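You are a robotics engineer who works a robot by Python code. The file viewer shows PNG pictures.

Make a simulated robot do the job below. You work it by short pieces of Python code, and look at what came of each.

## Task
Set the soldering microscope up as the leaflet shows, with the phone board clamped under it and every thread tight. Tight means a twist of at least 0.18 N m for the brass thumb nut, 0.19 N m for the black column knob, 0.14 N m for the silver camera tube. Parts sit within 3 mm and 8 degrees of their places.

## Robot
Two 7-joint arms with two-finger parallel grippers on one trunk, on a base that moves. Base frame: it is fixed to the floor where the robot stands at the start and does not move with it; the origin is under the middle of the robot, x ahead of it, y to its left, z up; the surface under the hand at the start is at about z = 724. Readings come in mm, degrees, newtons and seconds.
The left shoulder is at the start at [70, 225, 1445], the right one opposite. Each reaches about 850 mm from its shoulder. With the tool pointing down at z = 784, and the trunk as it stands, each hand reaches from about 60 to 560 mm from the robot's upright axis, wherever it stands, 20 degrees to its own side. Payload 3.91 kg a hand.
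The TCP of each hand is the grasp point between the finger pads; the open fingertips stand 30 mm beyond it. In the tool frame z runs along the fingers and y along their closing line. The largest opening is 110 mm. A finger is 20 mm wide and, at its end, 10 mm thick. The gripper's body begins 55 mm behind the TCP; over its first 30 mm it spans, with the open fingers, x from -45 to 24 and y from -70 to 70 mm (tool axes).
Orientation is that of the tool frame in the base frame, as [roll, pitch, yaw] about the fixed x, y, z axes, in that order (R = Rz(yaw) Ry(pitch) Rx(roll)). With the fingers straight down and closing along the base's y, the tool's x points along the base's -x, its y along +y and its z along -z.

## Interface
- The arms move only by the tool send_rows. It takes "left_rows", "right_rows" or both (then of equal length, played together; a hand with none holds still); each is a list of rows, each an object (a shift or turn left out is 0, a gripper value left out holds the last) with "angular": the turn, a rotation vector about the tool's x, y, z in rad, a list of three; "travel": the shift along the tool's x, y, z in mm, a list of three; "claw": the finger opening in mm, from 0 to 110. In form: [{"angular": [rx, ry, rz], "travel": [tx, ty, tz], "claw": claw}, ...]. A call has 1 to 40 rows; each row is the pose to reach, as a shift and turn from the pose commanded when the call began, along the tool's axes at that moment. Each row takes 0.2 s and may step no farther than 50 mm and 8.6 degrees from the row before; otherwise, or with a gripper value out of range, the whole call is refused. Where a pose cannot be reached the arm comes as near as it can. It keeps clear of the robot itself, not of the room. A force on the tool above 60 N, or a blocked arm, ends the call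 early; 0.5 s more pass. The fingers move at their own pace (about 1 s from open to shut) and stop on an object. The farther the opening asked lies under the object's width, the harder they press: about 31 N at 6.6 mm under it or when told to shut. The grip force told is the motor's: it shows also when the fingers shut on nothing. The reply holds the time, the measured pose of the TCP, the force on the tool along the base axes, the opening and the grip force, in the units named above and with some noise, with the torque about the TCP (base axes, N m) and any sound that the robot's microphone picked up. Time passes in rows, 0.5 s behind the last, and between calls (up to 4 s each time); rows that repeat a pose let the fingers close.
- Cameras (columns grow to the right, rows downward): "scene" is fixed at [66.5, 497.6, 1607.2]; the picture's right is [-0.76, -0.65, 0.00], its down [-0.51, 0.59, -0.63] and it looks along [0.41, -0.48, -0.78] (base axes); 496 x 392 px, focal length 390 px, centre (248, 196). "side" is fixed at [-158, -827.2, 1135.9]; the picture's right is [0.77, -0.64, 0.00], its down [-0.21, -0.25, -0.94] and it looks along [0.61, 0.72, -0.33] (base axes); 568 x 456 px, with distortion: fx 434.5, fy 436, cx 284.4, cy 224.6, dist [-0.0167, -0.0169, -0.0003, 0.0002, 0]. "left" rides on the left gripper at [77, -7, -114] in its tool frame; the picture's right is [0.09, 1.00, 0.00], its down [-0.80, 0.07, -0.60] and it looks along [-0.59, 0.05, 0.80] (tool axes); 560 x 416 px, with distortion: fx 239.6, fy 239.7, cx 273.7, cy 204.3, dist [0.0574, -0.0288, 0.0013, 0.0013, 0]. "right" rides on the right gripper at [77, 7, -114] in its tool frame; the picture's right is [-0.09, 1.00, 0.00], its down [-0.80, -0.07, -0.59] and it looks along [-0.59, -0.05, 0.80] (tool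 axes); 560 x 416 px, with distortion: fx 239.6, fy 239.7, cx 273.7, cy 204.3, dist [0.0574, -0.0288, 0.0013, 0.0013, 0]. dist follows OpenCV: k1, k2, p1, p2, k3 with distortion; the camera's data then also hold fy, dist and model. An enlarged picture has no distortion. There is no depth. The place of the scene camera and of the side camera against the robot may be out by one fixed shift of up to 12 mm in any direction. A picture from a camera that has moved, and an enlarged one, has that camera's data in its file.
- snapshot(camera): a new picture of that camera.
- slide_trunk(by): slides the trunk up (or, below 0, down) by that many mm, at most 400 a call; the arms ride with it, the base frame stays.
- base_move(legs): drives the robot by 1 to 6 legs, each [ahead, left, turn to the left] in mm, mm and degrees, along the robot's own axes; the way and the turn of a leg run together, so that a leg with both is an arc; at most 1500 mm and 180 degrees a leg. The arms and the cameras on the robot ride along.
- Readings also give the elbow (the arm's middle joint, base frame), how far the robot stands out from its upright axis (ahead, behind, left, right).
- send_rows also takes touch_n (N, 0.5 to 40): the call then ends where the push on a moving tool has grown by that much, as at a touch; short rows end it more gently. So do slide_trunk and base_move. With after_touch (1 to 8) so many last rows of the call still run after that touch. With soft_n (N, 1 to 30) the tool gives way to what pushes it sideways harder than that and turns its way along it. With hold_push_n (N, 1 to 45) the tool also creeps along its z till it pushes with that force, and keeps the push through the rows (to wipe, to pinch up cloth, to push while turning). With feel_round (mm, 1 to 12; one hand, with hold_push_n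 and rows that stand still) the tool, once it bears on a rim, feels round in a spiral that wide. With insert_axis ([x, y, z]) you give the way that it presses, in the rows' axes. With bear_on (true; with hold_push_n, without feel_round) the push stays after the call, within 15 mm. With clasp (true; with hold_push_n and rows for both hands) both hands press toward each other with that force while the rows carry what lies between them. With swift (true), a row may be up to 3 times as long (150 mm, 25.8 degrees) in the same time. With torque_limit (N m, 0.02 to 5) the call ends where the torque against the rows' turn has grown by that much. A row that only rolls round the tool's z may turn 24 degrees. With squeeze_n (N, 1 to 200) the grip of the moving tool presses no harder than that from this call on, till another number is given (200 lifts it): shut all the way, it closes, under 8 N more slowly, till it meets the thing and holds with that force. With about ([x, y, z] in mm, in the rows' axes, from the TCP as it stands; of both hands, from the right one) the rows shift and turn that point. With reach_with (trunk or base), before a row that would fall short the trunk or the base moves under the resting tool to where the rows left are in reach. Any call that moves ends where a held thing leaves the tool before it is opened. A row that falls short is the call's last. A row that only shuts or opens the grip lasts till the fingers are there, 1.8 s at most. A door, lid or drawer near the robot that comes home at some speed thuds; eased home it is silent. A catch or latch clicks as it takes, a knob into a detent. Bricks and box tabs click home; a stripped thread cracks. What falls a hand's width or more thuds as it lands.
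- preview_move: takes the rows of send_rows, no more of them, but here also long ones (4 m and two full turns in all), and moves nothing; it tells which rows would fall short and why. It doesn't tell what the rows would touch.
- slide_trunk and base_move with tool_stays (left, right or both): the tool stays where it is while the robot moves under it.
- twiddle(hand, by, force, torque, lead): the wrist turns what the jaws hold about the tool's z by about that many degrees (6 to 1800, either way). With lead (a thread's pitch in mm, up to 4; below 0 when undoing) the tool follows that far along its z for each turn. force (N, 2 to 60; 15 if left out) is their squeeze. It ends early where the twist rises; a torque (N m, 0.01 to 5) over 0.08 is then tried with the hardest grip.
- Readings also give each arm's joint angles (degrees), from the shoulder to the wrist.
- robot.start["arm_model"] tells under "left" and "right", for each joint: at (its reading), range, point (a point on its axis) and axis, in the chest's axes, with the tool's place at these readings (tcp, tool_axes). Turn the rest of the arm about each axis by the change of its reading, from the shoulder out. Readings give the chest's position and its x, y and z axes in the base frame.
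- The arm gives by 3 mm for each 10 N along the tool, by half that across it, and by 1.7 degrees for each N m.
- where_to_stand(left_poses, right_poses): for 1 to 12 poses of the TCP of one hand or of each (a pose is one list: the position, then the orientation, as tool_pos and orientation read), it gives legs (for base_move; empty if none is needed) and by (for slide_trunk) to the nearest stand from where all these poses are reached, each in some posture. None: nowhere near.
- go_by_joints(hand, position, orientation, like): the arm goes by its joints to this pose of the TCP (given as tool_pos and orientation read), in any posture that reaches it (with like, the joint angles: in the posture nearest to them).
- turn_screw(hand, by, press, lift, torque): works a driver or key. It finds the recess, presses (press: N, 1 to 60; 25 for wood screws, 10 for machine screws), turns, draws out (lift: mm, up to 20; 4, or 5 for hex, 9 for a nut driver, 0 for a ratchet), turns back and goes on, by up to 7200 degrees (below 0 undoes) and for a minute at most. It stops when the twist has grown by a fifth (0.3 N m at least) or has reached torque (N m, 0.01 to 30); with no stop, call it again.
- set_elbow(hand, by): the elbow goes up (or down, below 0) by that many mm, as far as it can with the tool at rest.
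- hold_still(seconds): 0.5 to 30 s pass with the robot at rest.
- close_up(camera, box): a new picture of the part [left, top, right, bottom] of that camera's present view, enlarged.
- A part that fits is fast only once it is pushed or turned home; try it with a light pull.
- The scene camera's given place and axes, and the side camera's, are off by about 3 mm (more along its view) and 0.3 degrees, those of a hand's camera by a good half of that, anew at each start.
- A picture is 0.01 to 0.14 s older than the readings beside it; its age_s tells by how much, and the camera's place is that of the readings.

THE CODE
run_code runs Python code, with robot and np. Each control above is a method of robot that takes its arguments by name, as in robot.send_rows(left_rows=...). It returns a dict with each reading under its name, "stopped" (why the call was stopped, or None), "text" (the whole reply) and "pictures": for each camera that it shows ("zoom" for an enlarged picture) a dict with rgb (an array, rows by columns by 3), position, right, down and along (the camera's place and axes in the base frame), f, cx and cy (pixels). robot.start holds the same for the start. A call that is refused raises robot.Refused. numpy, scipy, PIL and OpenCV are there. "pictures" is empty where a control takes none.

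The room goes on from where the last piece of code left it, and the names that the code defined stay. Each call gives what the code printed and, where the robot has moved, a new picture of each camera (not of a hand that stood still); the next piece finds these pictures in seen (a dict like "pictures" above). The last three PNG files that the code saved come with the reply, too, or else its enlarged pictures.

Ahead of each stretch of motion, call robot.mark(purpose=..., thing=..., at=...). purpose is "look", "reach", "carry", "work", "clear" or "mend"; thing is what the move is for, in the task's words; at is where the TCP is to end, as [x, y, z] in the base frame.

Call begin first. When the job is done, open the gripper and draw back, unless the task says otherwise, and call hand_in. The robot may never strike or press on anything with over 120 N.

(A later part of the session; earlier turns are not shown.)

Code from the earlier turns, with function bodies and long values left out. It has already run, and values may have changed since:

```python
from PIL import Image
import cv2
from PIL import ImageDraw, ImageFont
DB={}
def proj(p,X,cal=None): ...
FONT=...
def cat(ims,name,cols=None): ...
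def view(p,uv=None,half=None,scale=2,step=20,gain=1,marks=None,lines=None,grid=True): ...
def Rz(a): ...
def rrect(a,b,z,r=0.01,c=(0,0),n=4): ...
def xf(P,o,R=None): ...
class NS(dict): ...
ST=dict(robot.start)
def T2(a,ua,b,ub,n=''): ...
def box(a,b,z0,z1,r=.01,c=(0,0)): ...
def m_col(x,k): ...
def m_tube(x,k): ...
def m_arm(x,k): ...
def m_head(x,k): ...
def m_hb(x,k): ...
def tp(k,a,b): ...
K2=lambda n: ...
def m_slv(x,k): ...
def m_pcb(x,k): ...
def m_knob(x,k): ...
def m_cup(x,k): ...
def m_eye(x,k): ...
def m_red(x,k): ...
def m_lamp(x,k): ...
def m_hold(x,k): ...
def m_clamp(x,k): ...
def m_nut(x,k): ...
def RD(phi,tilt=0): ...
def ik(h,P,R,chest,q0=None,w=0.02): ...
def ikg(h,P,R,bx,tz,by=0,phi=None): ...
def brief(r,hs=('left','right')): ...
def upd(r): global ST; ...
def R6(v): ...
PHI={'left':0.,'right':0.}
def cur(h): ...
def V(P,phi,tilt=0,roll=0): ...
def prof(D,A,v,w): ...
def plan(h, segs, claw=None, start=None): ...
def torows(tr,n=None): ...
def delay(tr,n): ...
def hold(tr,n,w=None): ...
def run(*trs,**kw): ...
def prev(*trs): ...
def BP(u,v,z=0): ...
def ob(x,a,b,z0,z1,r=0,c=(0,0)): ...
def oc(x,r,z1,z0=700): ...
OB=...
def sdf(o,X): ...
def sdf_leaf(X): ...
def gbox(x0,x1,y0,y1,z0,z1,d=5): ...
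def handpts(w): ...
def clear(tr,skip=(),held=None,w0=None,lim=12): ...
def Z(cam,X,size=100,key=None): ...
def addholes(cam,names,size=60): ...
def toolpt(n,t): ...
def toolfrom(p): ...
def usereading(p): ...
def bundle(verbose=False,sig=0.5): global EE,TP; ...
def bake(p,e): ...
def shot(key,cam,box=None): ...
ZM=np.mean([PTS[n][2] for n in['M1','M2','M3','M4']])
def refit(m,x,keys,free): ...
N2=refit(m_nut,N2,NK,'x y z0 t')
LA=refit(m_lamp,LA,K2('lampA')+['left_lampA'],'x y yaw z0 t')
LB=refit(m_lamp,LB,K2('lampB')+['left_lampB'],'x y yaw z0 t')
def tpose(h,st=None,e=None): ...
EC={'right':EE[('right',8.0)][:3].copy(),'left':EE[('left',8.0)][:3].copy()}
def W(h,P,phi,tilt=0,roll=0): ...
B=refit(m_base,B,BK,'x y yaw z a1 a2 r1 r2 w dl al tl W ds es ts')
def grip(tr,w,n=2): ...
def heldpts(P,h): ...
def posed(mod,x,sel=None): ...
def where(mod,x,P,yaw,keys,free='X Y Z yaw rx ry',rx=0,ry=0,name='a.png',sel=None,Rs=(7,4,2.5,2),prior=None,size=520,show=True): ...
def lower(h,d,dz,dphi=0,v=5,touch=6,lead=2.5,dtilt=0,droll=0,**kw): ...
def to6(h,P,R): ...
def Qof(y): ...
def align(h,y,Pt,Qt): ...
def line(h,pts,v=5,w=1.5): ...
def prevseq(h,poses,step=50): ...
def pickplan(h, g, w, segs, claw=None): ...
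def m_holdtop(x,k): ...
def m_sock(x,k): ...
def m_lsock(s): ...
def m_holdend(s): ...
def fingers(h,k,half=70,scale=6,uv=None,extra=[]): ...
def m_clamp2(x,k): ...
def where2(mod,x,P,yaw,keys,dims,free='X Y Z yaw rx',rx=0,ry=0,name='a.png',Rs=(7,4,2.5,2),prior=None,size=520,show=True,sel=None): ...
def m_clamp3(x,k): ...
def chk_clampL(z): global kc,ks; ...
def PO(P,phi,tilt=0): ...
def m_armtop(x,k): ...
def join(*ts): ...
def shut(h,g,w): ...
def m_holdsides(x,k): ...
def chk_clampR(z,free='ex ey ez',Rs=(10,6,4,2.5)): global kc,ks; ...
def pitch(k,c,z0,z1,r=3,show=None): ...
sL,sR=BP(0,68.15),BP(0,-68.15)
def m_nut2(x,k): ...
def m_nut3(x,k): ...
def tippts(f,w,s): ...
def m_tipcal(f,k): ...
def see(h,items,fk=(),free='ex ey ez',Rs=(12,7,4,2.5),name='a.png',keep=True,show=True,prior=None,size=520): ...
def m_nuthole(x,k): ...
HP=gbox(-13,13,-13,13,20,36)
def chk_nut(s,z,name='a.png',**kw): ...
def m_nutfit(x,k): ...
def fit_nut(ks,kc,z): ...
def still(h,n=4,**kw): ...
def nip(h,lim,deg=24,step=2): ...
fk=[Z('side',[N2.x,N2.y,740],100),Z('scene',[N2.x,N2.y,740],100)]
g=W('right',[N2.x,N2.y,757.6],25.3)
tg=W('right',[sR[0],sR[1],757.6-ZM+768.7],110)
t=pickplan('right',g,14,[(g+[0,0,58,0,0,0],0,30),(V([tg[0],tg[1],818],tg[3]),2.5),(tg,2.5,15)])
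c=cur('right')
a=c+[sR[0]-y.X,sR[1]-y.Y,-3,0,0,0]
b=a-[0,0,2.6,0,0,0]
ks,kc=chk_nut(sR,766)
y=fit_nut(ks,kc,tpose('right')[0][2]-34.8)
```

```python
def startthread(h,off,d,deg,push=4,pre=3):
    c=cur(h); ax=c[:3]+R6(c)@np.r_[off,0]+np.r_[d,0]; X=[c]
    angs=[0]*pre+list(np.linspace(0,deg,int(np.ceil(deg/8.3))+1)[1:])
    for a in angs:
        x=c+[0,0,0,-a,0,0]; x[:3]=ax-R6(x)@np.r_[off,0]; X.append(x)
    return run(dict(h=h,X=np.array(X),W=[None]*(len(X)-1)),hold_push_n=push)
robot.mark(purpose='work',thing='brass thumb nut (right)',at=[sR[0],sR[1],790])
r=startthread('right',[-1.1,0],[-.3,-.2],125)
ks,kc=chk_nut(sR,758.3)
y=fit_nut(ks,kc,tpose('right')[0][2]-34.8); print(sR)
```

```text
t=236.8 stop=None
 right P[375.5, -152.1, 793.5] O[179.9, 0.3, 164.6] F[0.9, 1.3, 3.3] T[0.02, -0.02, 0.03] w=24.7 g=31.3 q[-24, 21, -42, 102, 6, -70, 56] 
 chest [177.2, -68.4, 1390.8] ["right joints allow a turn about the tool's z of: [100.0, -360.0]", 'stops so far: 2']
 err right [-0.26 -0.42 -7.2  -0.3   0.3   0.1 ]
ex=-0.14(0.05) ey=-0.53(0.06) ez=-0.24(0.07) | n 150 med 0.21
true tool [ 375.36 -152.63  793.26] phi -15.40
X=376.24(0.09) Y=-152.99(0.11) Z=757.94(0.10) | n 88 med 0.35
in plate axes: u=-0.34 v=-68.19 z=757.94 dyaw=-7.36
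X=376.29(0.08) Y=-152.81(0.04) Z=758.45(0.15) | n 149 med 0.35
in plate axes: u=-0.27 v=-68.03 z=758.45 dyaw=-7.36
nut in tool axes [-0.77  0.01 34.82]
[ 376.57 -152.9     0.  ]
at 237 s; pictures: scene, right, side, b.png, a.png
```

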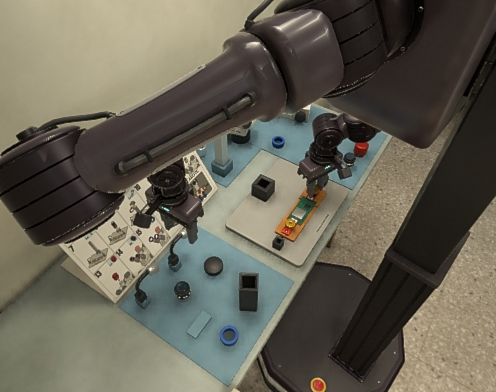

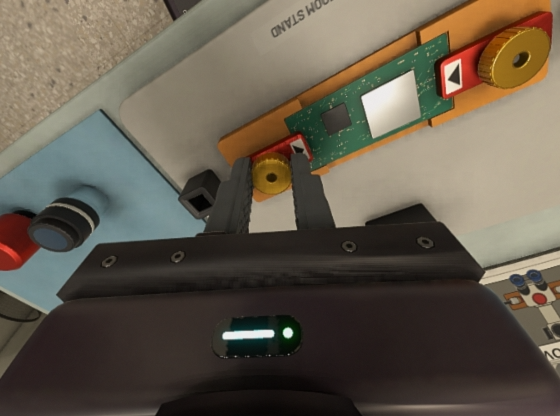

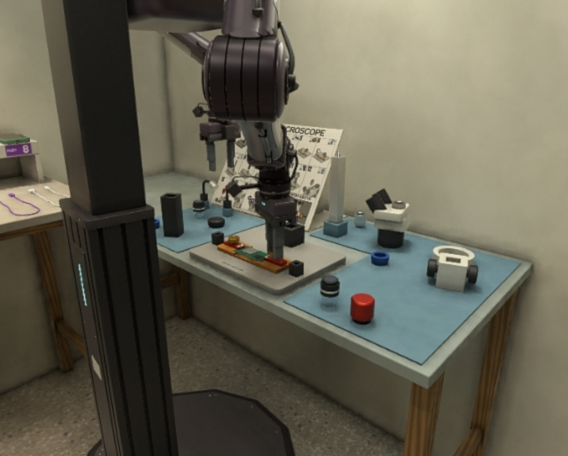

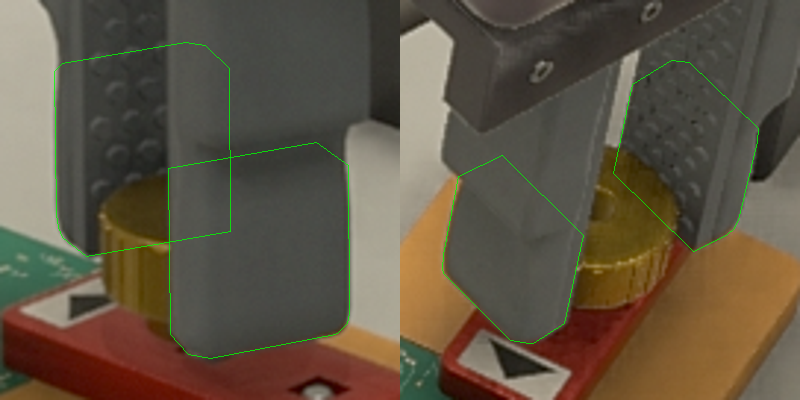

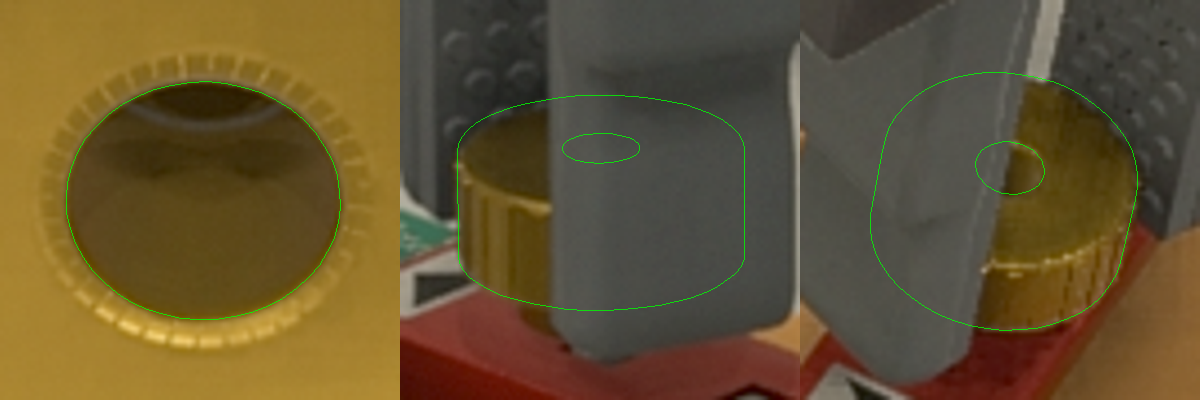

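```python
c=cur('right'); g=c+[1.2,-.1,0,0,0,0]
r=run(dict(h='right',X=np.array([c,c,g]),W=[33,None]))
def screw(h,tq,lead,force=15,by=1800,n=3):
    tot=0
    for i in range(n):
        r=upd(robot.twiddle(hand=h,by=by,force=force,torque=tq,lead=lead)); brief(r,[h]); tot+=r.get('fingers rolled',0)
        PHI[h]=0.; PHI[h]=cur(h)[3]
        if r['stopped']: break
    print('rolled',tot); return r
r=screw('right',.26,1.0,n=2)
ks,kc=chk_nut(sR,754)
y=fit_nut(ks,kc,754.2)
```

```text
t=238.1 stop=None
 right P[375.7, -152.7, 791.4] O[-180.0, 0.2, 164.6] F[-0.4, -0.7, 0.0] T[-0.01, 0.04, -0.02] w=32.6 g=0.1 q[-24, 21, -42, 101, 6, -70, 56] 
 chest [176.9, -68.9, 1390.8] ["right joints allow a turn about the tool's z of: [100.0, -360.0]", 'stops so far: 2']
 err right [-1.  -0.5 -2.1  0.  -0.1 -0.1]
t=299.0 stop=None
 right P[378.1, -152.3, 788.6] O[-179.7, 0.6, 84.0] F[0.1, 1.0, 0.2] T[-0.02, -0.03, -0.02] w=39.8 g=0.1 q[-31, 5, -34, 98, 35, -66, 96] 
 chest [176.8, -68.6, 1390.9] ['stops so far: 2', 'fingers rolled: 980.0', 'strokes: 6']
t=338.0 stop=it turns too hard, or the strokes slip, at about 0.24 N m
 right P[377.5, -152.2, 786.7] O[-179.6, 0.7, 82.2] F[-0.3, 0.0, -0.5] T[0.01, 0.01, 0.01] w=38.1 g=0.0 q[-21, 22, -44, 100, -1, -70, 147] 
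 chest [177.1, -68.9, 1391.1] ['stops so far: 2', 'fingers rolled: 330.0', 'strokes: 4', 'stopped: it turns too hard, or the strokes slip, at about 0.24 N m']
rolled 1310.0
ex=-0.48(0.05) ey=0.03(0.07) ez=-0.25(0.08) | n 170 med 0.25
true tool [ 377.02 -152.17  786.45] phi -97.80
X=376.88(0.10) Y=-152.97(0.09) Z=754.00(0.07) | n 157 med 0.42
in plate axes: u=0.30 v=-68.26 z=754.00 dyaw=-7.36
X=376.63(0.03) Y=-152.95(0.03) Z=754.06(0.05) | n 203 med 0.35
in plate axes: u=0.05 v=-68.20 z=754.06 dyaw=-7.36
nut in tool axes [-0.42 -0.06 32.41]
at 338 s; pictures: scene, right, side, b.png, a.png
```

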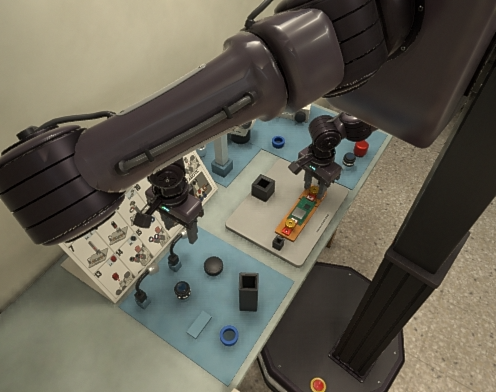

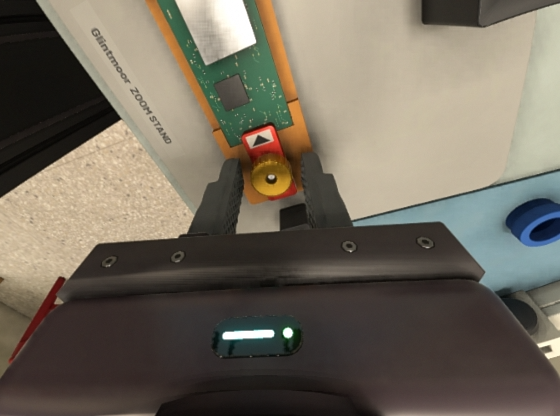

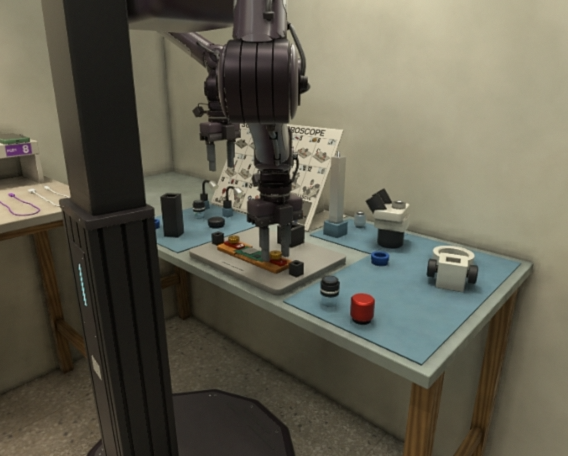

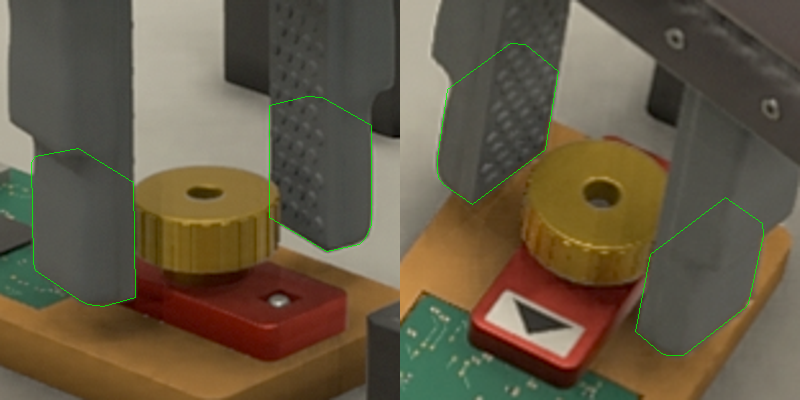

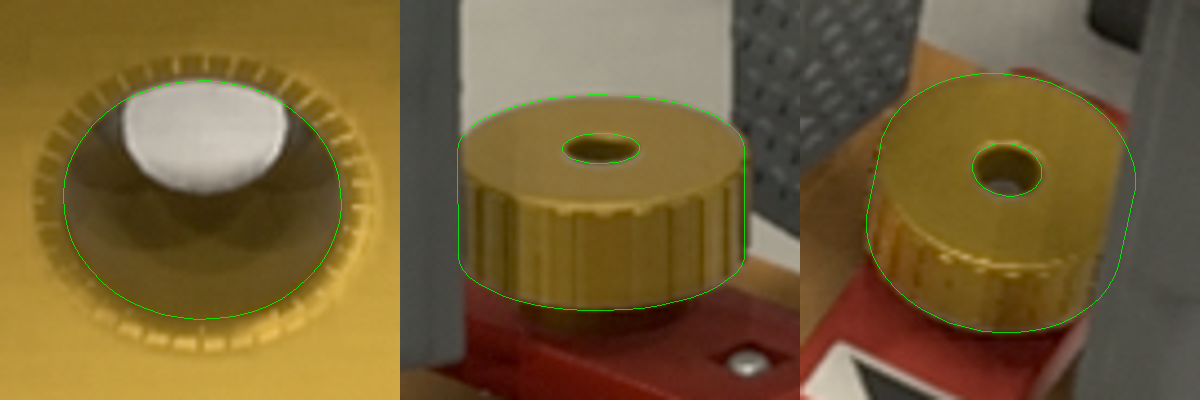

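```python
c=cur('right')
g=W('right',[sR[0],sR[1],789],c[3]+30)
t=plan('right',[(g,0,25)])
r=run(join(t,dict(h='right',X=np.array([g]*4),W=[10,None,None])))
r=nip('right',0.27,deg=40)
```

```text
t=341.1 stop=None
 right P[377.0, -153.8, 789.2] O[179.8, 0.1, 112.0] F[2.3, 0.3, 0.7] T[0.03, -0.09, -0.01] w=24.1 g=31.1 q[-17, 27, -47, 101, -12, -69, 132] 
 chest [177.7, -68.9, 1391.1] ["right joints allow a turn about the tool's z of: [120.0, -360.0]", 'stops so far: 2']
 err right [-0.05 -0.87 -0.05 -0.2   0.1   0.2 ]
t=345.3 stop=stopped in row 11 (right hand): the torque grew by the amount asked; the commanded pose is now the measured one
 right P[376.7, -153.5, 789.2] O[-179.9, 0.1, 93.7] F[-0.4, -0.5, 0.2] T[-0.03, 0.03, -0.17] w=24.1 g=30.8 q[-20, 24, -44, 100, -4, -69, 140] 
 chest [177.3, -70.8, 1391.9] ["right joints allow a turn about the tool's z of: [100.0, -360.0]", 'stops so far: 2', 'stopped in row 11 (right hand): the torque grew by the amount asked; the commanded pose is now the measured one']
 err right [-0.3  0.3  0.  21.7  0.  -0.3]
turned 18.299999999999955 Tz -0.17
at 345 s; pictures: scene, right, side
```

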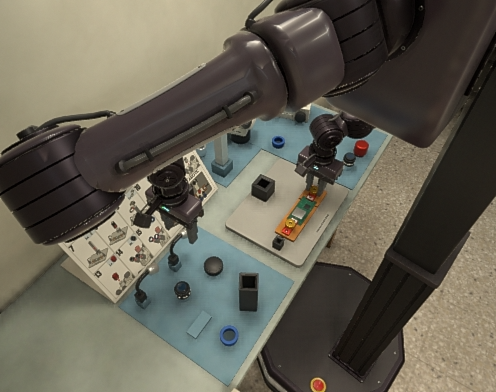

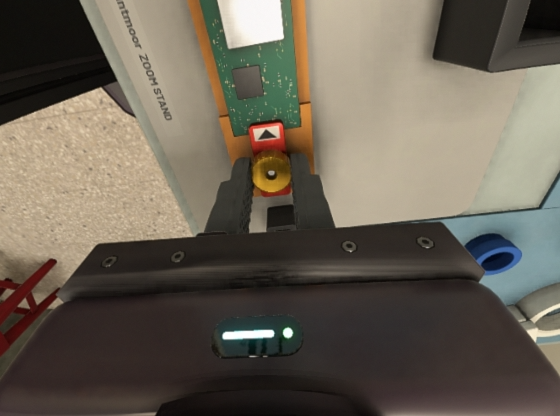

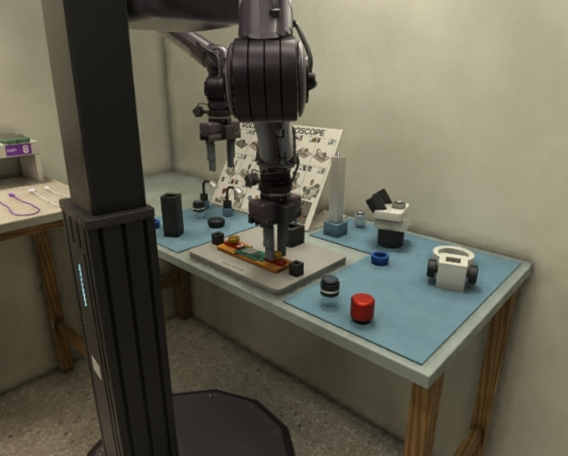

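```python
def steady(h,deg=5,n=6):
    c=cur(h); X=[c,c+[0,0,0,-deg/2,0,0]]+[c+[0,0,0,-deg,0,0]]*(n+1)
    r=run(dict(h=h,X=np.array(X),W=[None]*(len(X)-1))); print('turned',c[3]-cur(h)[3],'Tz',r[h+'_torque'][2]); return r
r=steady('right')
```

```text
t=347.4 stop=None
 right P[376.7, -153.5, 789.2] O[-179.9, 0.1, 89.4] F[-0.2, -0.5, -3.0] T[-0.02, -0.01, 0.03] w=24.1 g=31.4 q[-21, 23, -44, 101, -2, -70, 142] 
 chest [177.4, -70.8, 1391.8] ["right joints allow a turn about the tool's z of: [100.0, -360.0]", 'stops so far: 2']
 err right [0.  0.  0.  0.7 0.  0. ]
turned 4.300000000000011 Tz 0.03
at 347 s; pictures: scene, right, side
```

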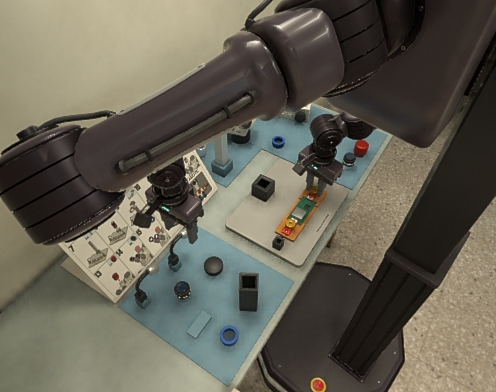

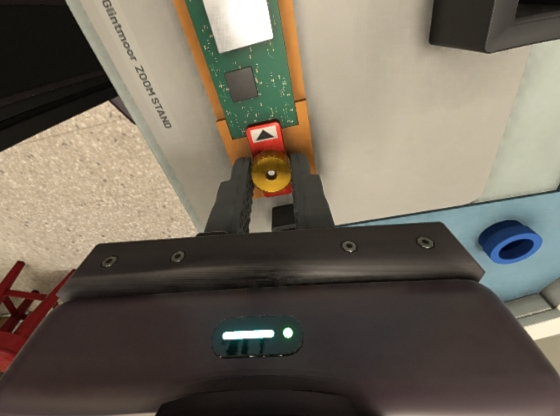

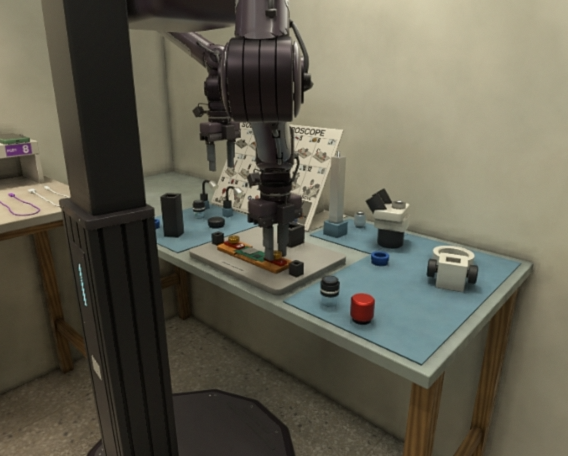

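```python
kold=kc
EC['right']=np.array([-.3,.5,-.2])
ks2,kc2=chk_nut(sR,754)
def unwrap(k,c,r0=11,r1=14.2,z=769.3):
    p=DB[k];a=np.radians(np.arange(0,360,.5));rr=np.arange(r0,r1,.05)
    X=np.stack([c[0]+rr[:,None]*np.cos(a),c[1]+rr[:,None]*np.sin(a),np.full((len(rr),len(a)),z)],-1);uv=proj(p,X).astype(np.float32)
    return cv2.remap(np.asarray(p['rgb']).astype(np.uint8),uv[...,0],uv[...,1],cv2.INTER_CUBIC)
def unwrapside(k,c,r=13,z0=760,z1=769):
    p=DB[k];a=np.radians(np.arange(0,360,.25));zz=np.arange(z1,z0,-.08)
    X=np.stack([c[0]+r*np.cos(a)+0*zz[:,None],c[1]+r*np.sin(a)+0*zz[:,None],zz[:,None]+0*a],-1);uv=proj(p,X).astype(np.float32)
    return cv2.remap(np.asarray(p['rgb']).astype(np.uint8),uv[...,0],uv[...,1],cv2.INTER_CUBIC)
cat([Image.fromarray(unwrapside(k,sR)) for k in(kold,kc2,ks[0],ks2[0],ks[1],ks2[1])],'a.png',1)
```

```text
ex=-0.04(0.05) ey=-0.30(0.06) ez=-0.37(0.08) | n 166 med 0.30
true tool [ 376.66 -153.8   788.83] phi -90.60
at 347 s; pictures: b.png, a.png
```

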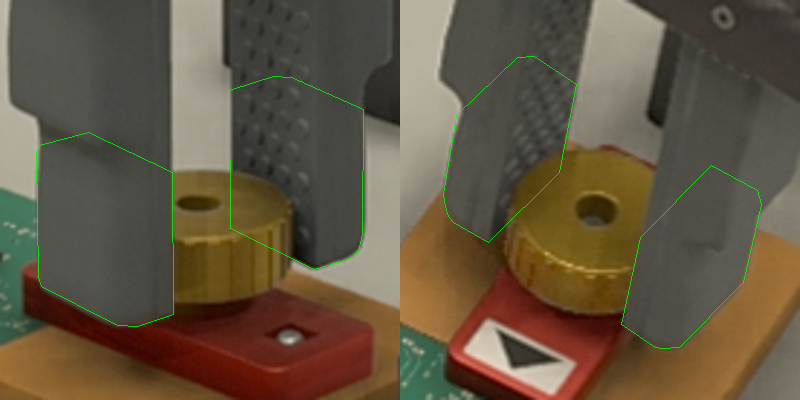

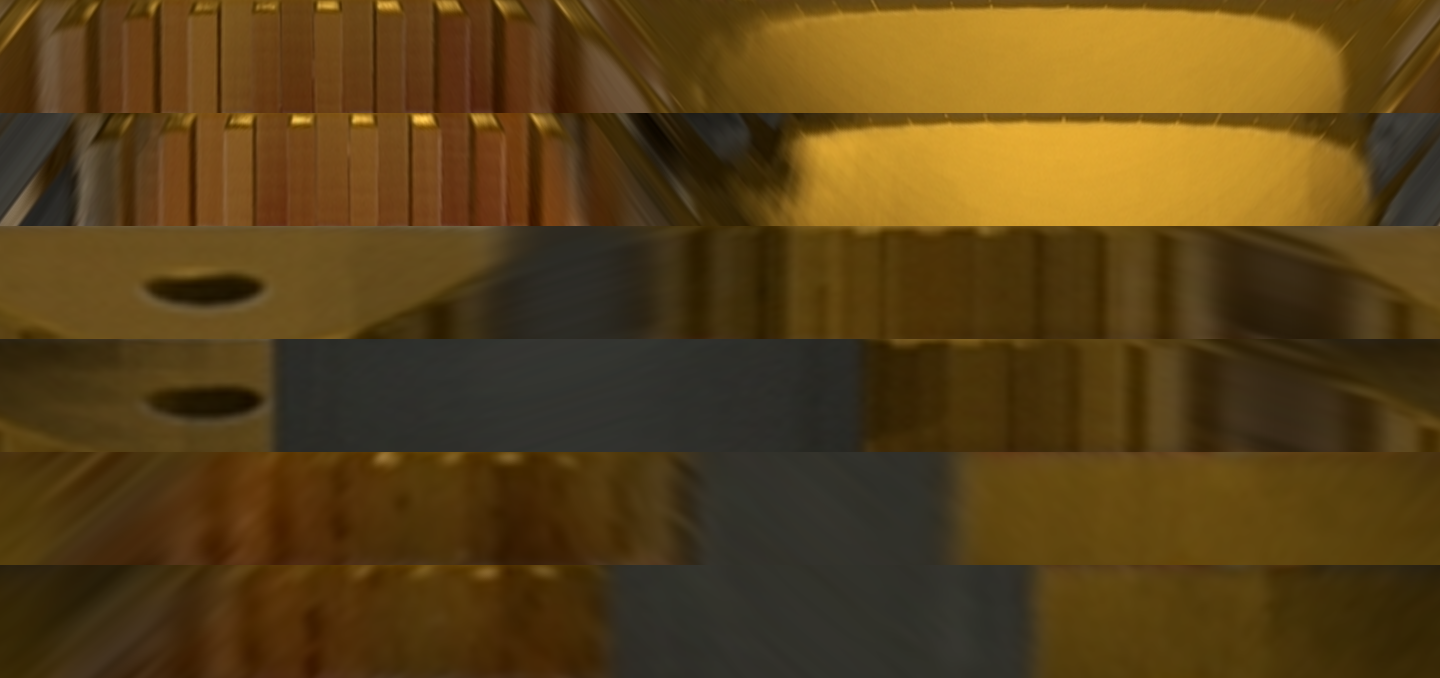

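```python
OB['n2']=(sR[0],sR[1],0,26,26,700,770,13)
def planeview(k,o,yaw,w=120,h=130,res=4.5,z0=720):
    p=DB[k];vv=30-np.arange(0,w,1/res);zz=z0+h-np.arange(0,h,1/res)
    X=xf(np.stack([0*vv+0*zz[:,None],vv+0*zz[:,None],zz[:,None]+0*vv],-1),[o[0],o[1],0],yaw);uv=proj(p,X).astype(np.float32)
    im=Image.fromarray(cv2.remap(np.asarray(p['rgb']).astype(np.uint8),uv[...,0],uv[...,1],cv2.INTER_CUBIC));d=ImageDraw.Draw(im,'RGBA')
    for v in range(30,30-w,-10): d.line([(30-v)*res,0,(30-v)*res,im.height],fill=(255,255,0,70));d.text(((30-v)*res+2,0),str(v),fill=(255,255,0),font=FONT)
    for z in range(z0,z0+h,10): d.line([0,(z0+h-z)*res,im.width,(z0+h-z)*res],fill=(255,255,0,70));d.text((0,(z0+h-z)*res),str(z),fill=(255,255,0),font=FONT)
    return im
cat([planeview('side_lampA',[LA.x,LA.y],7.4),planeview('side_lampB',[LB.x,LB.y],7.4)],'a.png')
kR,kL=BP(0,-128.3),BP(0,128.3)
for p1,p2 in[(-82.6,97.4),(97.4,-82.6)]:
    prevseq('left',[V([LA.x,LA.y,880],p1),V([LA.x,LA.y,785],p1),V([LA.x,LA.y,850],p1),V([kR[0],kR[1],850],p2),V([kR[0],kR[1],797],p2)])
```

```text
8 rows: left hand would fall short: row 6, 7, 8 (row 6: the arm would meet the other arm; short by 55.0 mm and 21.0 degrees; the last pose is in reach with the trunk moved by -300.0 mm; with reach_with the robot looks for a place from which the rows are in reach)
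11 rows: left hand would fall short: row 4, 9, 10, 11 (row 4: joint 5, 7 at its end (1 is at the shoulder); short by 3.0 mm and 16.0 degrees; the last pose is in reach with the trunk moved by -300.0 mm; with reach_with the robot looks for a place from which the rows are in reach)
at 347 s; pictures: scene, side, a.png
```

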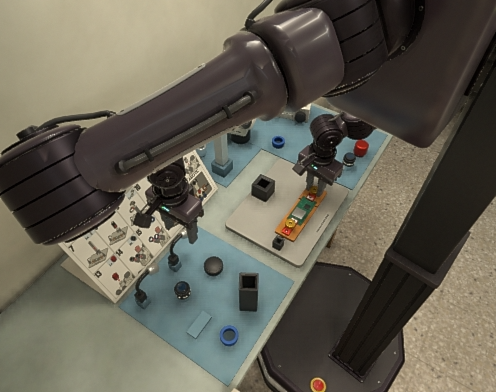

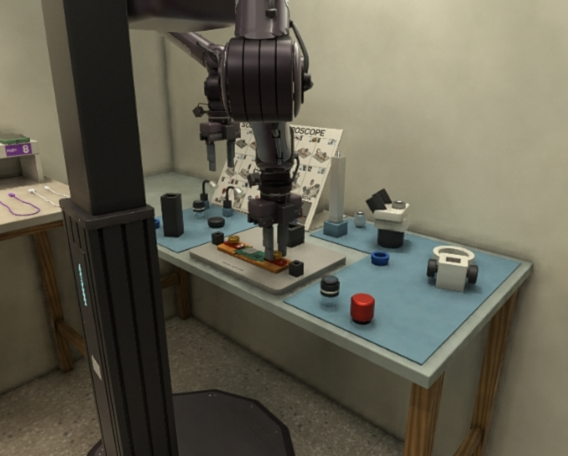

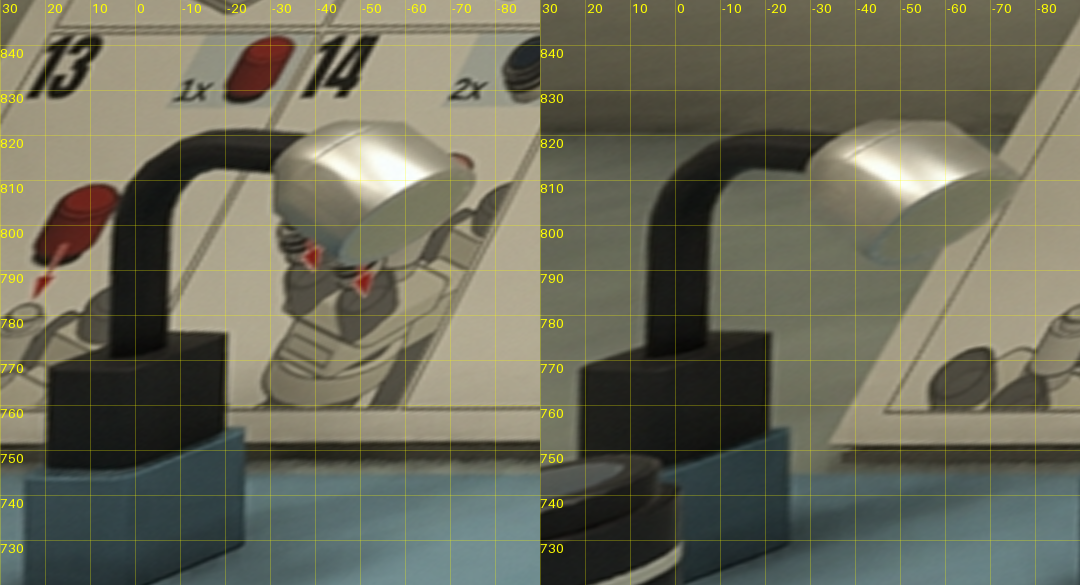

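```python
for n in('lampAn','lampAh','lampBn','lampBh'): OB[n]=OB[n][:6]+(823,)+OB[n][7:]
c=cur('right')
tR=grip(plan('right',[(V(c[:3]+[0,0,45],c[3]),0,28),(V([520,-400,880],-82.6),2)]),48,1)
EC['left']=np.array([-.5,0.3,0.])
g=W('left',[LA.x,LA.y,783.5],-82.6)
tL=plan('left',[(V([g[0],g[1],880],g[3]),0,30),(g,2,26)],claw=[(0,40)])
clear(tR,skip=['holder','base','clA','studR'],w0=48);clear(tL)
robot.mark(purpose='reach',thing='lamp (right)',at=list(g[:3]))
r=run(tR,delay(tL,max(0,len(tR['W'])-len(tL['W']))))
prevseq('left',[V([LA.x,LA.y,850],-82.6),V([kR[0],kR[1],850],97.4),V([kR[0],kR[1],797],97.4)])
kc=Z('left',[LA.x,LA.y,765],70); fk=[Z('side',[LA.x,LA.y,765],100),Z('scene',[LA.x,LA.y,765],100)]
cat([view(DB[k],(280,210),140,2,grid=False,gain=1.5) for k in[kc]+fk],'b.png')
```

```text
clear right 12 rows {'n2': (11.9, 1)}
clear left 8 rows {'lampA': (9.5, 8), 'standA': (8.3, 8)}
t=351.7 stop=None
 right P[519.0, -400.8, 881.6] O[180.0, -0.1, 97.1] F[-0.8, -0.2, 0.1] T[0.01, 0.02, -0.04] w=48.3 g=0.1 q[-12, -7, 31, 104, -44, -89, 96]
 left P[516.3, 248.2, 783.0] O[179.9, 0.1, 97.3] F[-0.7, 0.2, 0.6] T[-0.04, -0.02, 0.02] w=40.6 g=0.1 q[48, 55, -104, 85, -38, -19, 31] 
 chest [179.8, -70.8, 1390.7] ["left joints allow a turn about the tool's z of: [220.0, -290.0]", "right joints allow a turn about the tool's z of: [180.0, -300.0]", 'stops so far: 2']
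 err right [-1.  -0.8  1.6 -0.3 -0.1  0. ]
 err left [ 1.78 -2.6  -0.5  -0.1   0.1   0.1 ]
6 rows: every row is in reach
at 352 s; pictures: scene, right, left, side, b.png
```

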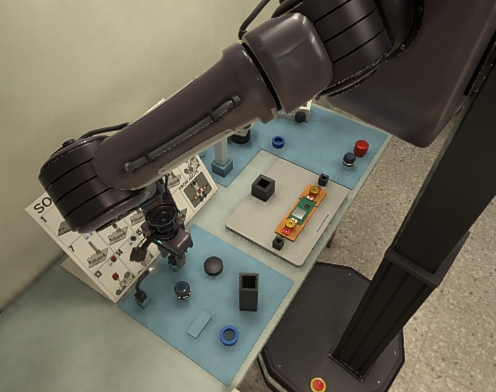

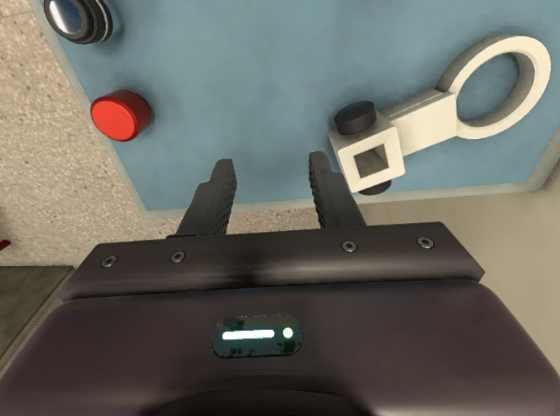

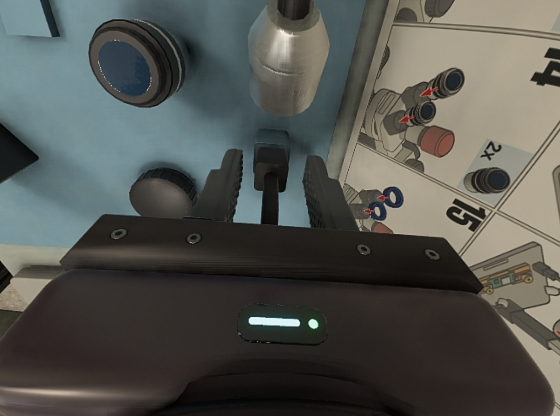

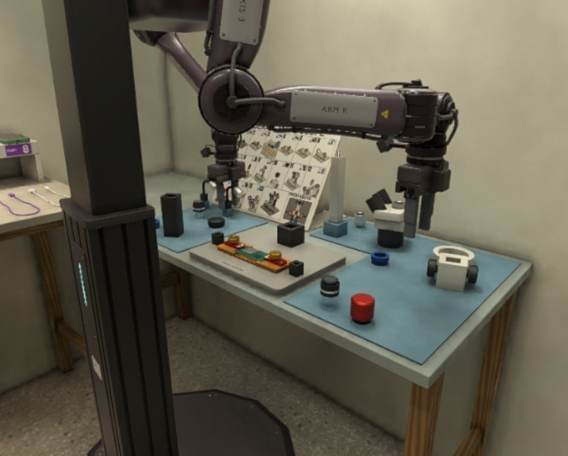

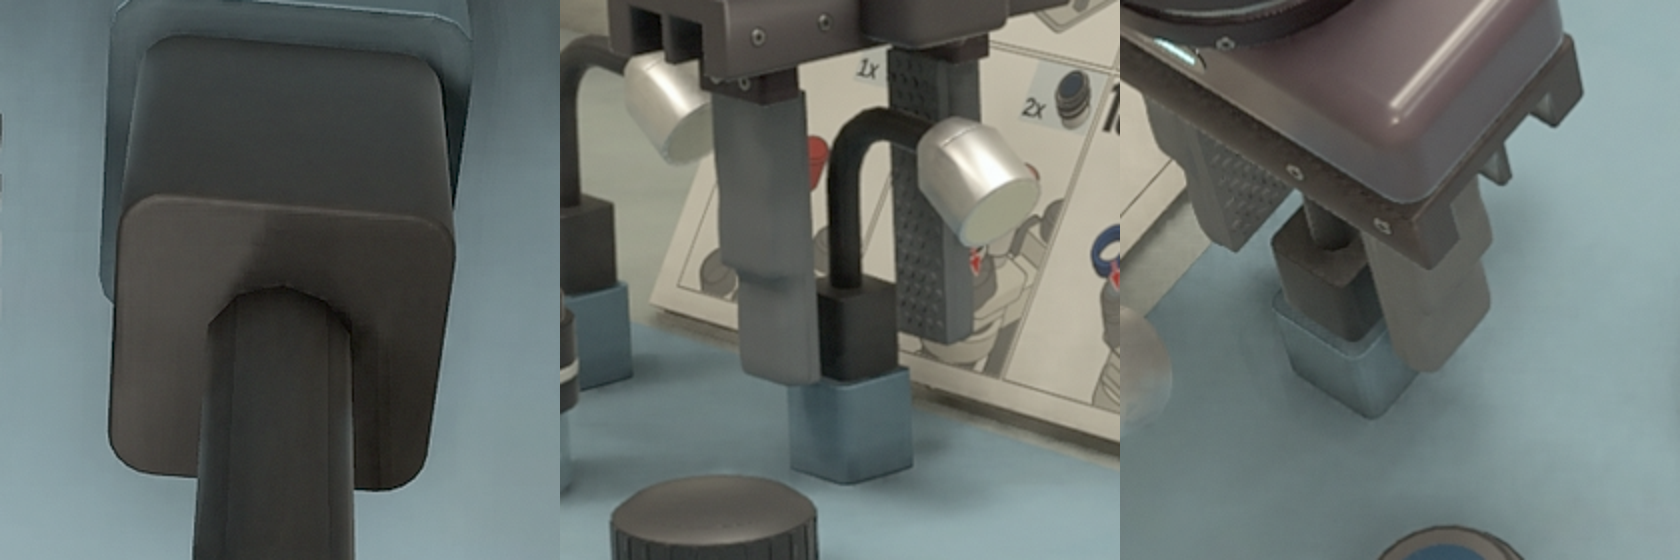

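```python
EC['left']=np.array([-1,1,0.])
see('left',[],fk=fk,size=400,name='b.png'); bake(DB[kc],EE[('left',ST['time'])])
def m_blk(x,k):
    T=lambda P:xf(P,[x.x,x.y,0],x.yaw)
    if k.startswith(('left','right')): return [('loop',T(rrect(x.w,x.w,x.t,2.2)))]
    return [('hull',T(box(x.w,x.w,x.z0,x.t,2.2)))]
LA2=NS(LA,w=19.6,z0=750,t=772.5)
y=where2(m_blk,LA2,[LA.x,LA.y,ZM],7.4,[kc,'scene_lampA','side_lampA'],'w',free='X Y Z yaw',Rs=(14,9,5,3,2),size=400)
P,R=tpose('left'); print(R.T@([y.X,y.Y,y.Z+772.5-ZM]-P))
```

```text
ex=-0.10(0.06) ey=0.89(0.07) ez=-0.03(0.09) | n 150 med 0.20
true tool [516.2  249.09 782.97] phi -82.70
X=514.25(0.02) Y=250.58(0.05) Z=722.81(0.10) yaw=7.16(0.15) w=19.43(0.03) | n 279 med 0.27
in plate axes: u=188.25 v=314.37 z=722.81 dyaw=-0.20
[ 1.74 -1.76 10.49]
at 352 s; pictures: b.png, a.png
```

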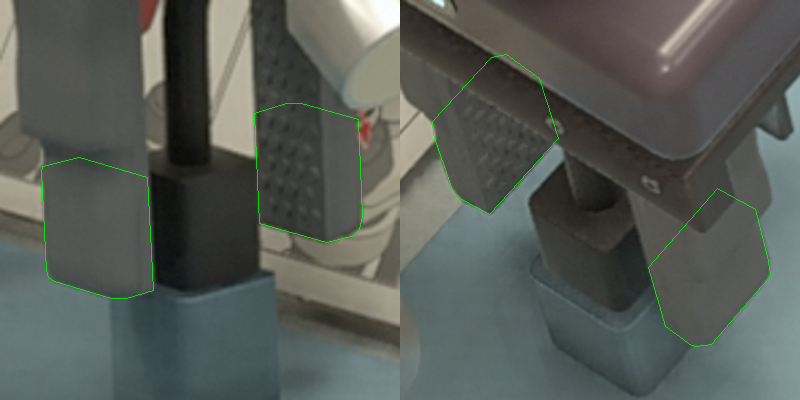

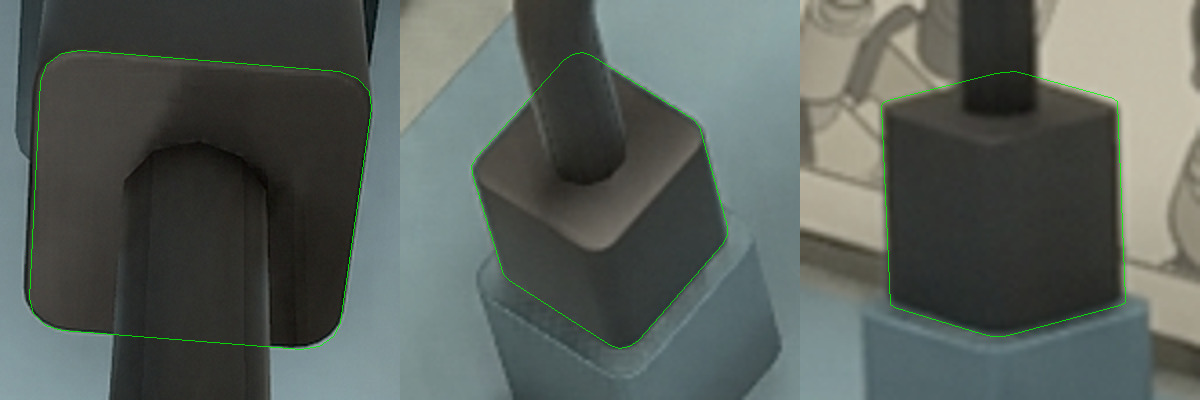

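```python
g=W('left',[y.X,y.Y,783],-82.7)
# lamp points in tool axes (tool x = +v at this grasp; head toward -x)
HPL=np.r_[gbox(-5,5,-5,5,33,59),gbox(-10,10,-10,10,10,33),gbox(-35,4,-4,4,-39,10),gbox(-72,-30,-15,15,-41,-8)]
EC['left']=np.array([-.3,.3,0.])
tg=W('left',[kR[0],kR[1],826.5],B.yaw+90)
t=pickplan('left',g,8,[(g+[0,0,34,0,0,0],0,14),(g+[0,0,75,0,0,0],1.5,25),(V([tg[0],tg[1],858],tg[3]),3),(tg,3,15)])
clear(t,skip=['lampA','lampAn','lampAh','standA'],held=HPL,w0=20,lim=25); prev(t)
```

```text
clear left 32 rows {'held:table': (1.1, 1), 'held:sockR': (3.8, 32)}
32 rows: every row is in reach
at 352 s; pictures: scene, side
```

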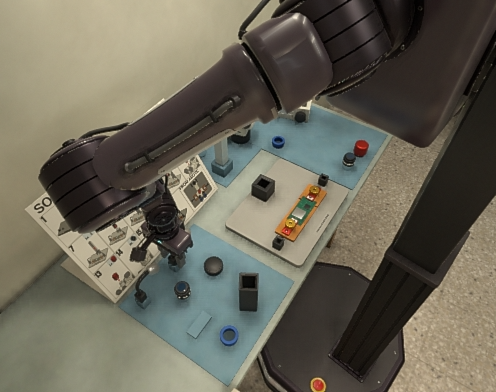

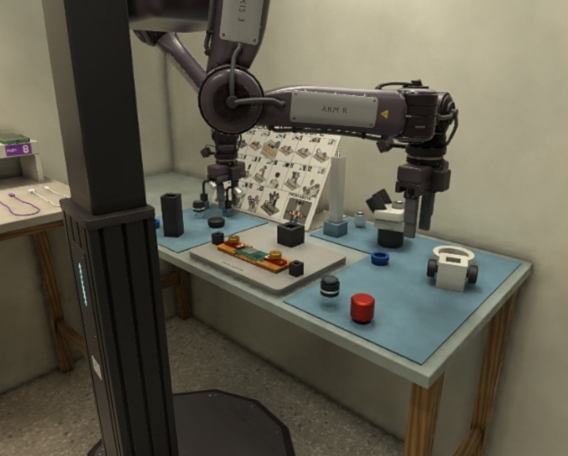

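```python
robot.mark(purpose='carry',thing='lamp (right)',at=[kR[0],kR[1],797])
r=run(pickplan('left',g,8,[(g+[0,0,40,0,0,0],0,14)]),squeeze_n=200)
k=Z('side',[LA.x,LA.y,780],100); planeview(k,[LA.x,LA.y],7.4,h=150,res=4).save('a.png')
```

```text
t=353.8 stop=None
 left P[513.7, 250.8, 824.1] O[-179.9, -0.2, 97.4] F[-0.2, 0.3, -0.7] T[-0.04, 0.0, 0.02] w=19.1 g=31.2 q[53, 61, -104, 94, -43, -20, 34] 
 chest [180.1, -70.7, 1390.7] ["left joints allow a turn about the tool's z of: [220.0, -150.0]", 'stops so far: 2']
 err left [-0.65  1.11  1.07  0.1  -0.2  -0.1 ]
at 354 s; pictures: scene, left, side, a.png
```

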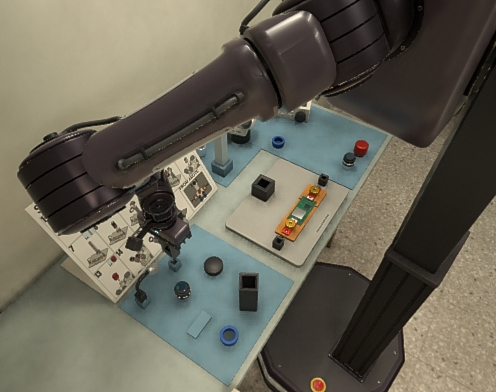

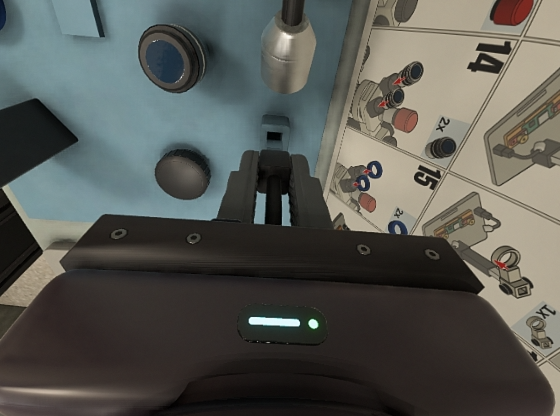

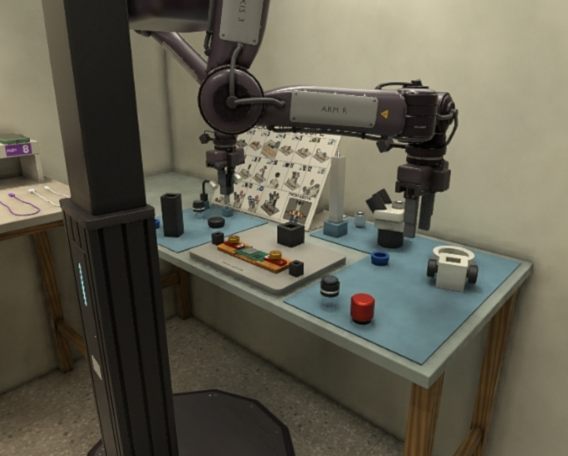

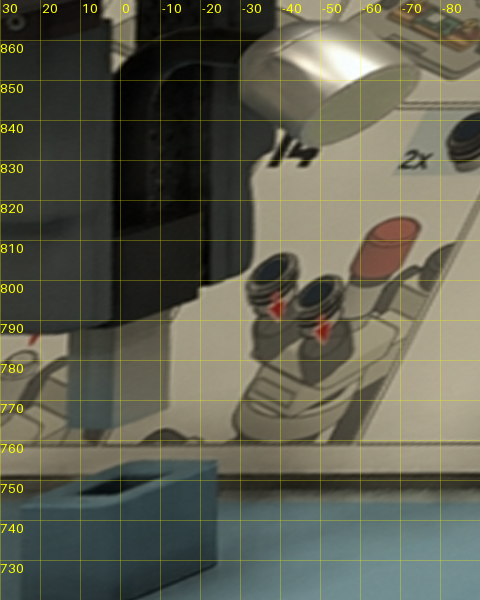

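```python
c=cur('left')
t=plan('left',[(c+[0,0,34,0,0,0],0,25),(V([tg[0],tg[1],858],tg[3]),4),(tg,3,15)])
for n in('lampA','lampAn','lampAh'): del OB[n]
clear(t,held=HPL,w0=20,lim=25)
r=run(t)
ks=[Z('side',[kR[0],kR[1],785],100),Z('scene',[kR[0],kR[1],785],100)]
shot('lk2','left',[150,40,400,222])
cat([view(DB[k],(280,210),170,1.6,grid=False,gain=1.5) for k in['lk2']+ks],'a.png')
```

```text
clear left 27 rows {'held:standA': (18.6, 1), 'held:sockR': (3.8, 27)}
t=360.1 stop=None
 left P[384.5, -213.0, 825.1] O[-179.7, 0.1, -82.8] F[0.1, 0.2, -0.9] T[-0.02, -0.02, 0.0] w=19.1 g=30.8 q[2, -3, -70, 77, -1, -81, 168] 
 chest [178.3, -74.0, 1391.5] ["left joints allow a turn about the tool's z of: [130.0, -30.0]", 'stops so far: 2']
 err left [-0.08 -0.15 -1.4  -0.16  0.1  -0.3 ]
at 360 s; pictures: scene, left, side, a.png
```

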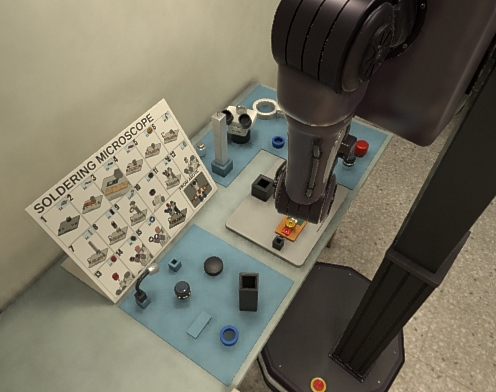

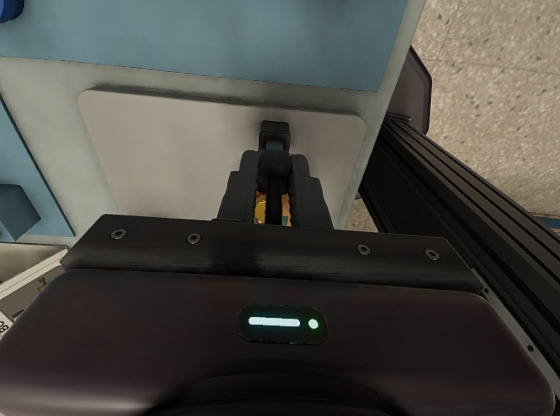

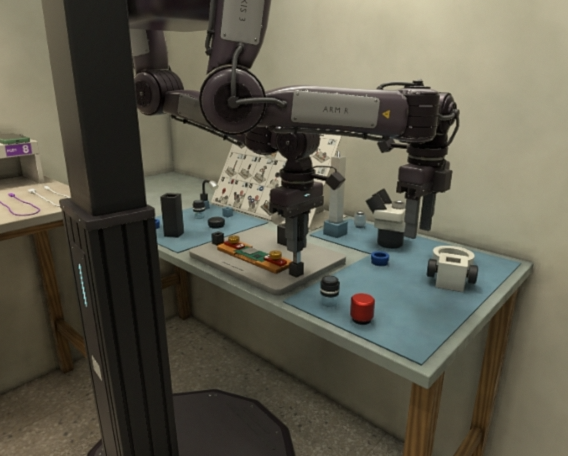

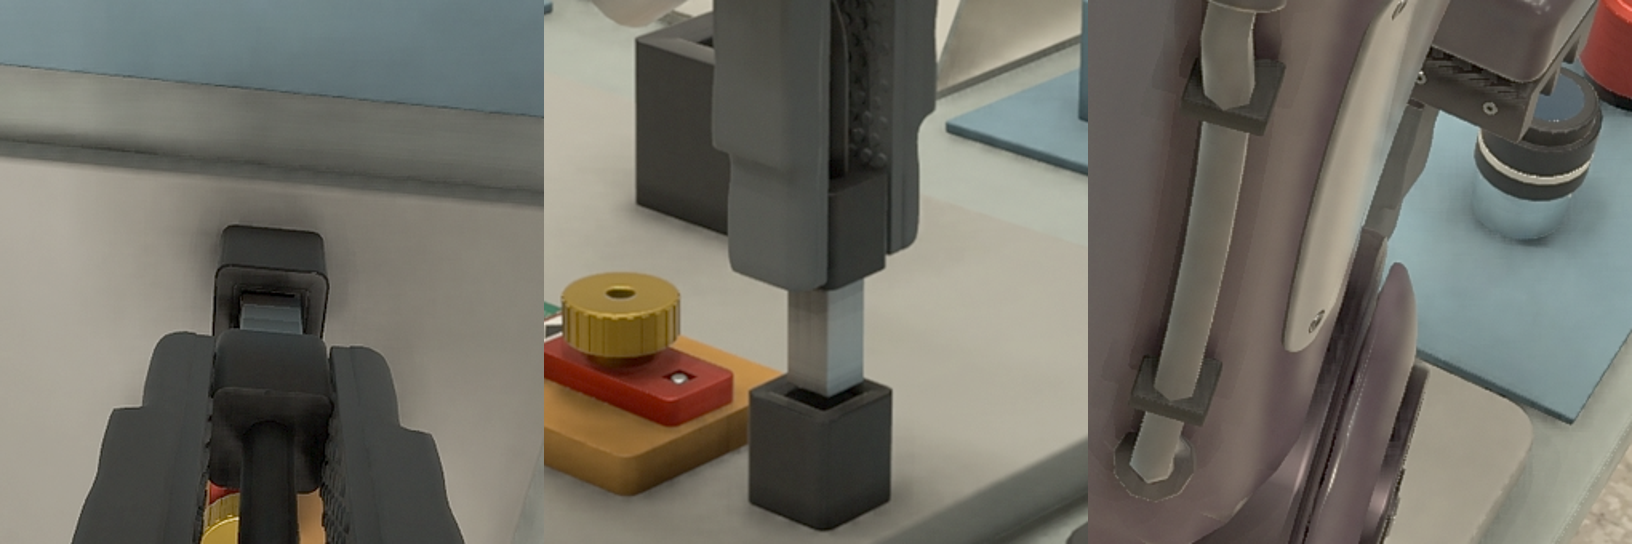

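```python
def m_lsockv(s):
    def m(x,k):
        sh=m_lsock(s)(x,k)[0]
        return [sh+(lambda X,q,p:(((X[:,:2]-[x.x,x.y])@Rz(x.yaw)[:2,1])*s>x.al-4),)]
    return m
def m_peg(x,k):
    T=lambda P:xf(P,[x.x,x.y,0],x.yaw)
    return [('hull',T(box(x.p,x.p,ZM,ZM+25,.5)),lambda X,q,p:X[:,2]<ZM+(20 if k.startswith('s') else 8))]
PEG=NS(x=0,y=0,yaw=0,p=12)
def chk_lamp(s,fkn):
    kk=BP(0,s*128.3); kc=Z('left',[kk[0],kk[1],758],60)
    see('left',[(m_lsockv(s) if s<0 else m_lsockv(s),B,[kc])],fk=fkn,size=400,name='b.png')
    P,R=tpose('left'); y=where2(m_peg,PEG,P+R@[0,0,58],B.yaw,[kc]+fkn,'p',free='X Y Z',Rs=(8,5,3,2),size=400,prior=dict(X=1,Y=1,Z=1,p=.5))
    print('peg in tool',R.T@([y.X,y.Y,y.Z]-P),'off',y.X-kk[0],y.Y-kk[1]); return y
y=chk_lamp(-1,ks[:1])
```

```text
ex=-0.65(0.86) ey=-0.76(0.95) ez=-0.12(0.53) | n 83 med 0.33
ex=-0.24(0.02) ey=0.49(0.03) ez=-0.51(0.07) | n 234 med 0.52
true tool [ 384.26 -212.51  824.59] phi 97.20
X=384.66(0.02) Y=-213.48(0.07) Z=766.79(0.18) p=11.95(0.04) | n 107 med 0.25
in plate axes: u=0.26 v=-129.27 z=766.79 dyaw=0.00
peg in tool [ 1.12  0.03 57.8 ] off 0.37802827733048616 -0.928738437521929
at 360 s; pictures: b.png, a.png
```

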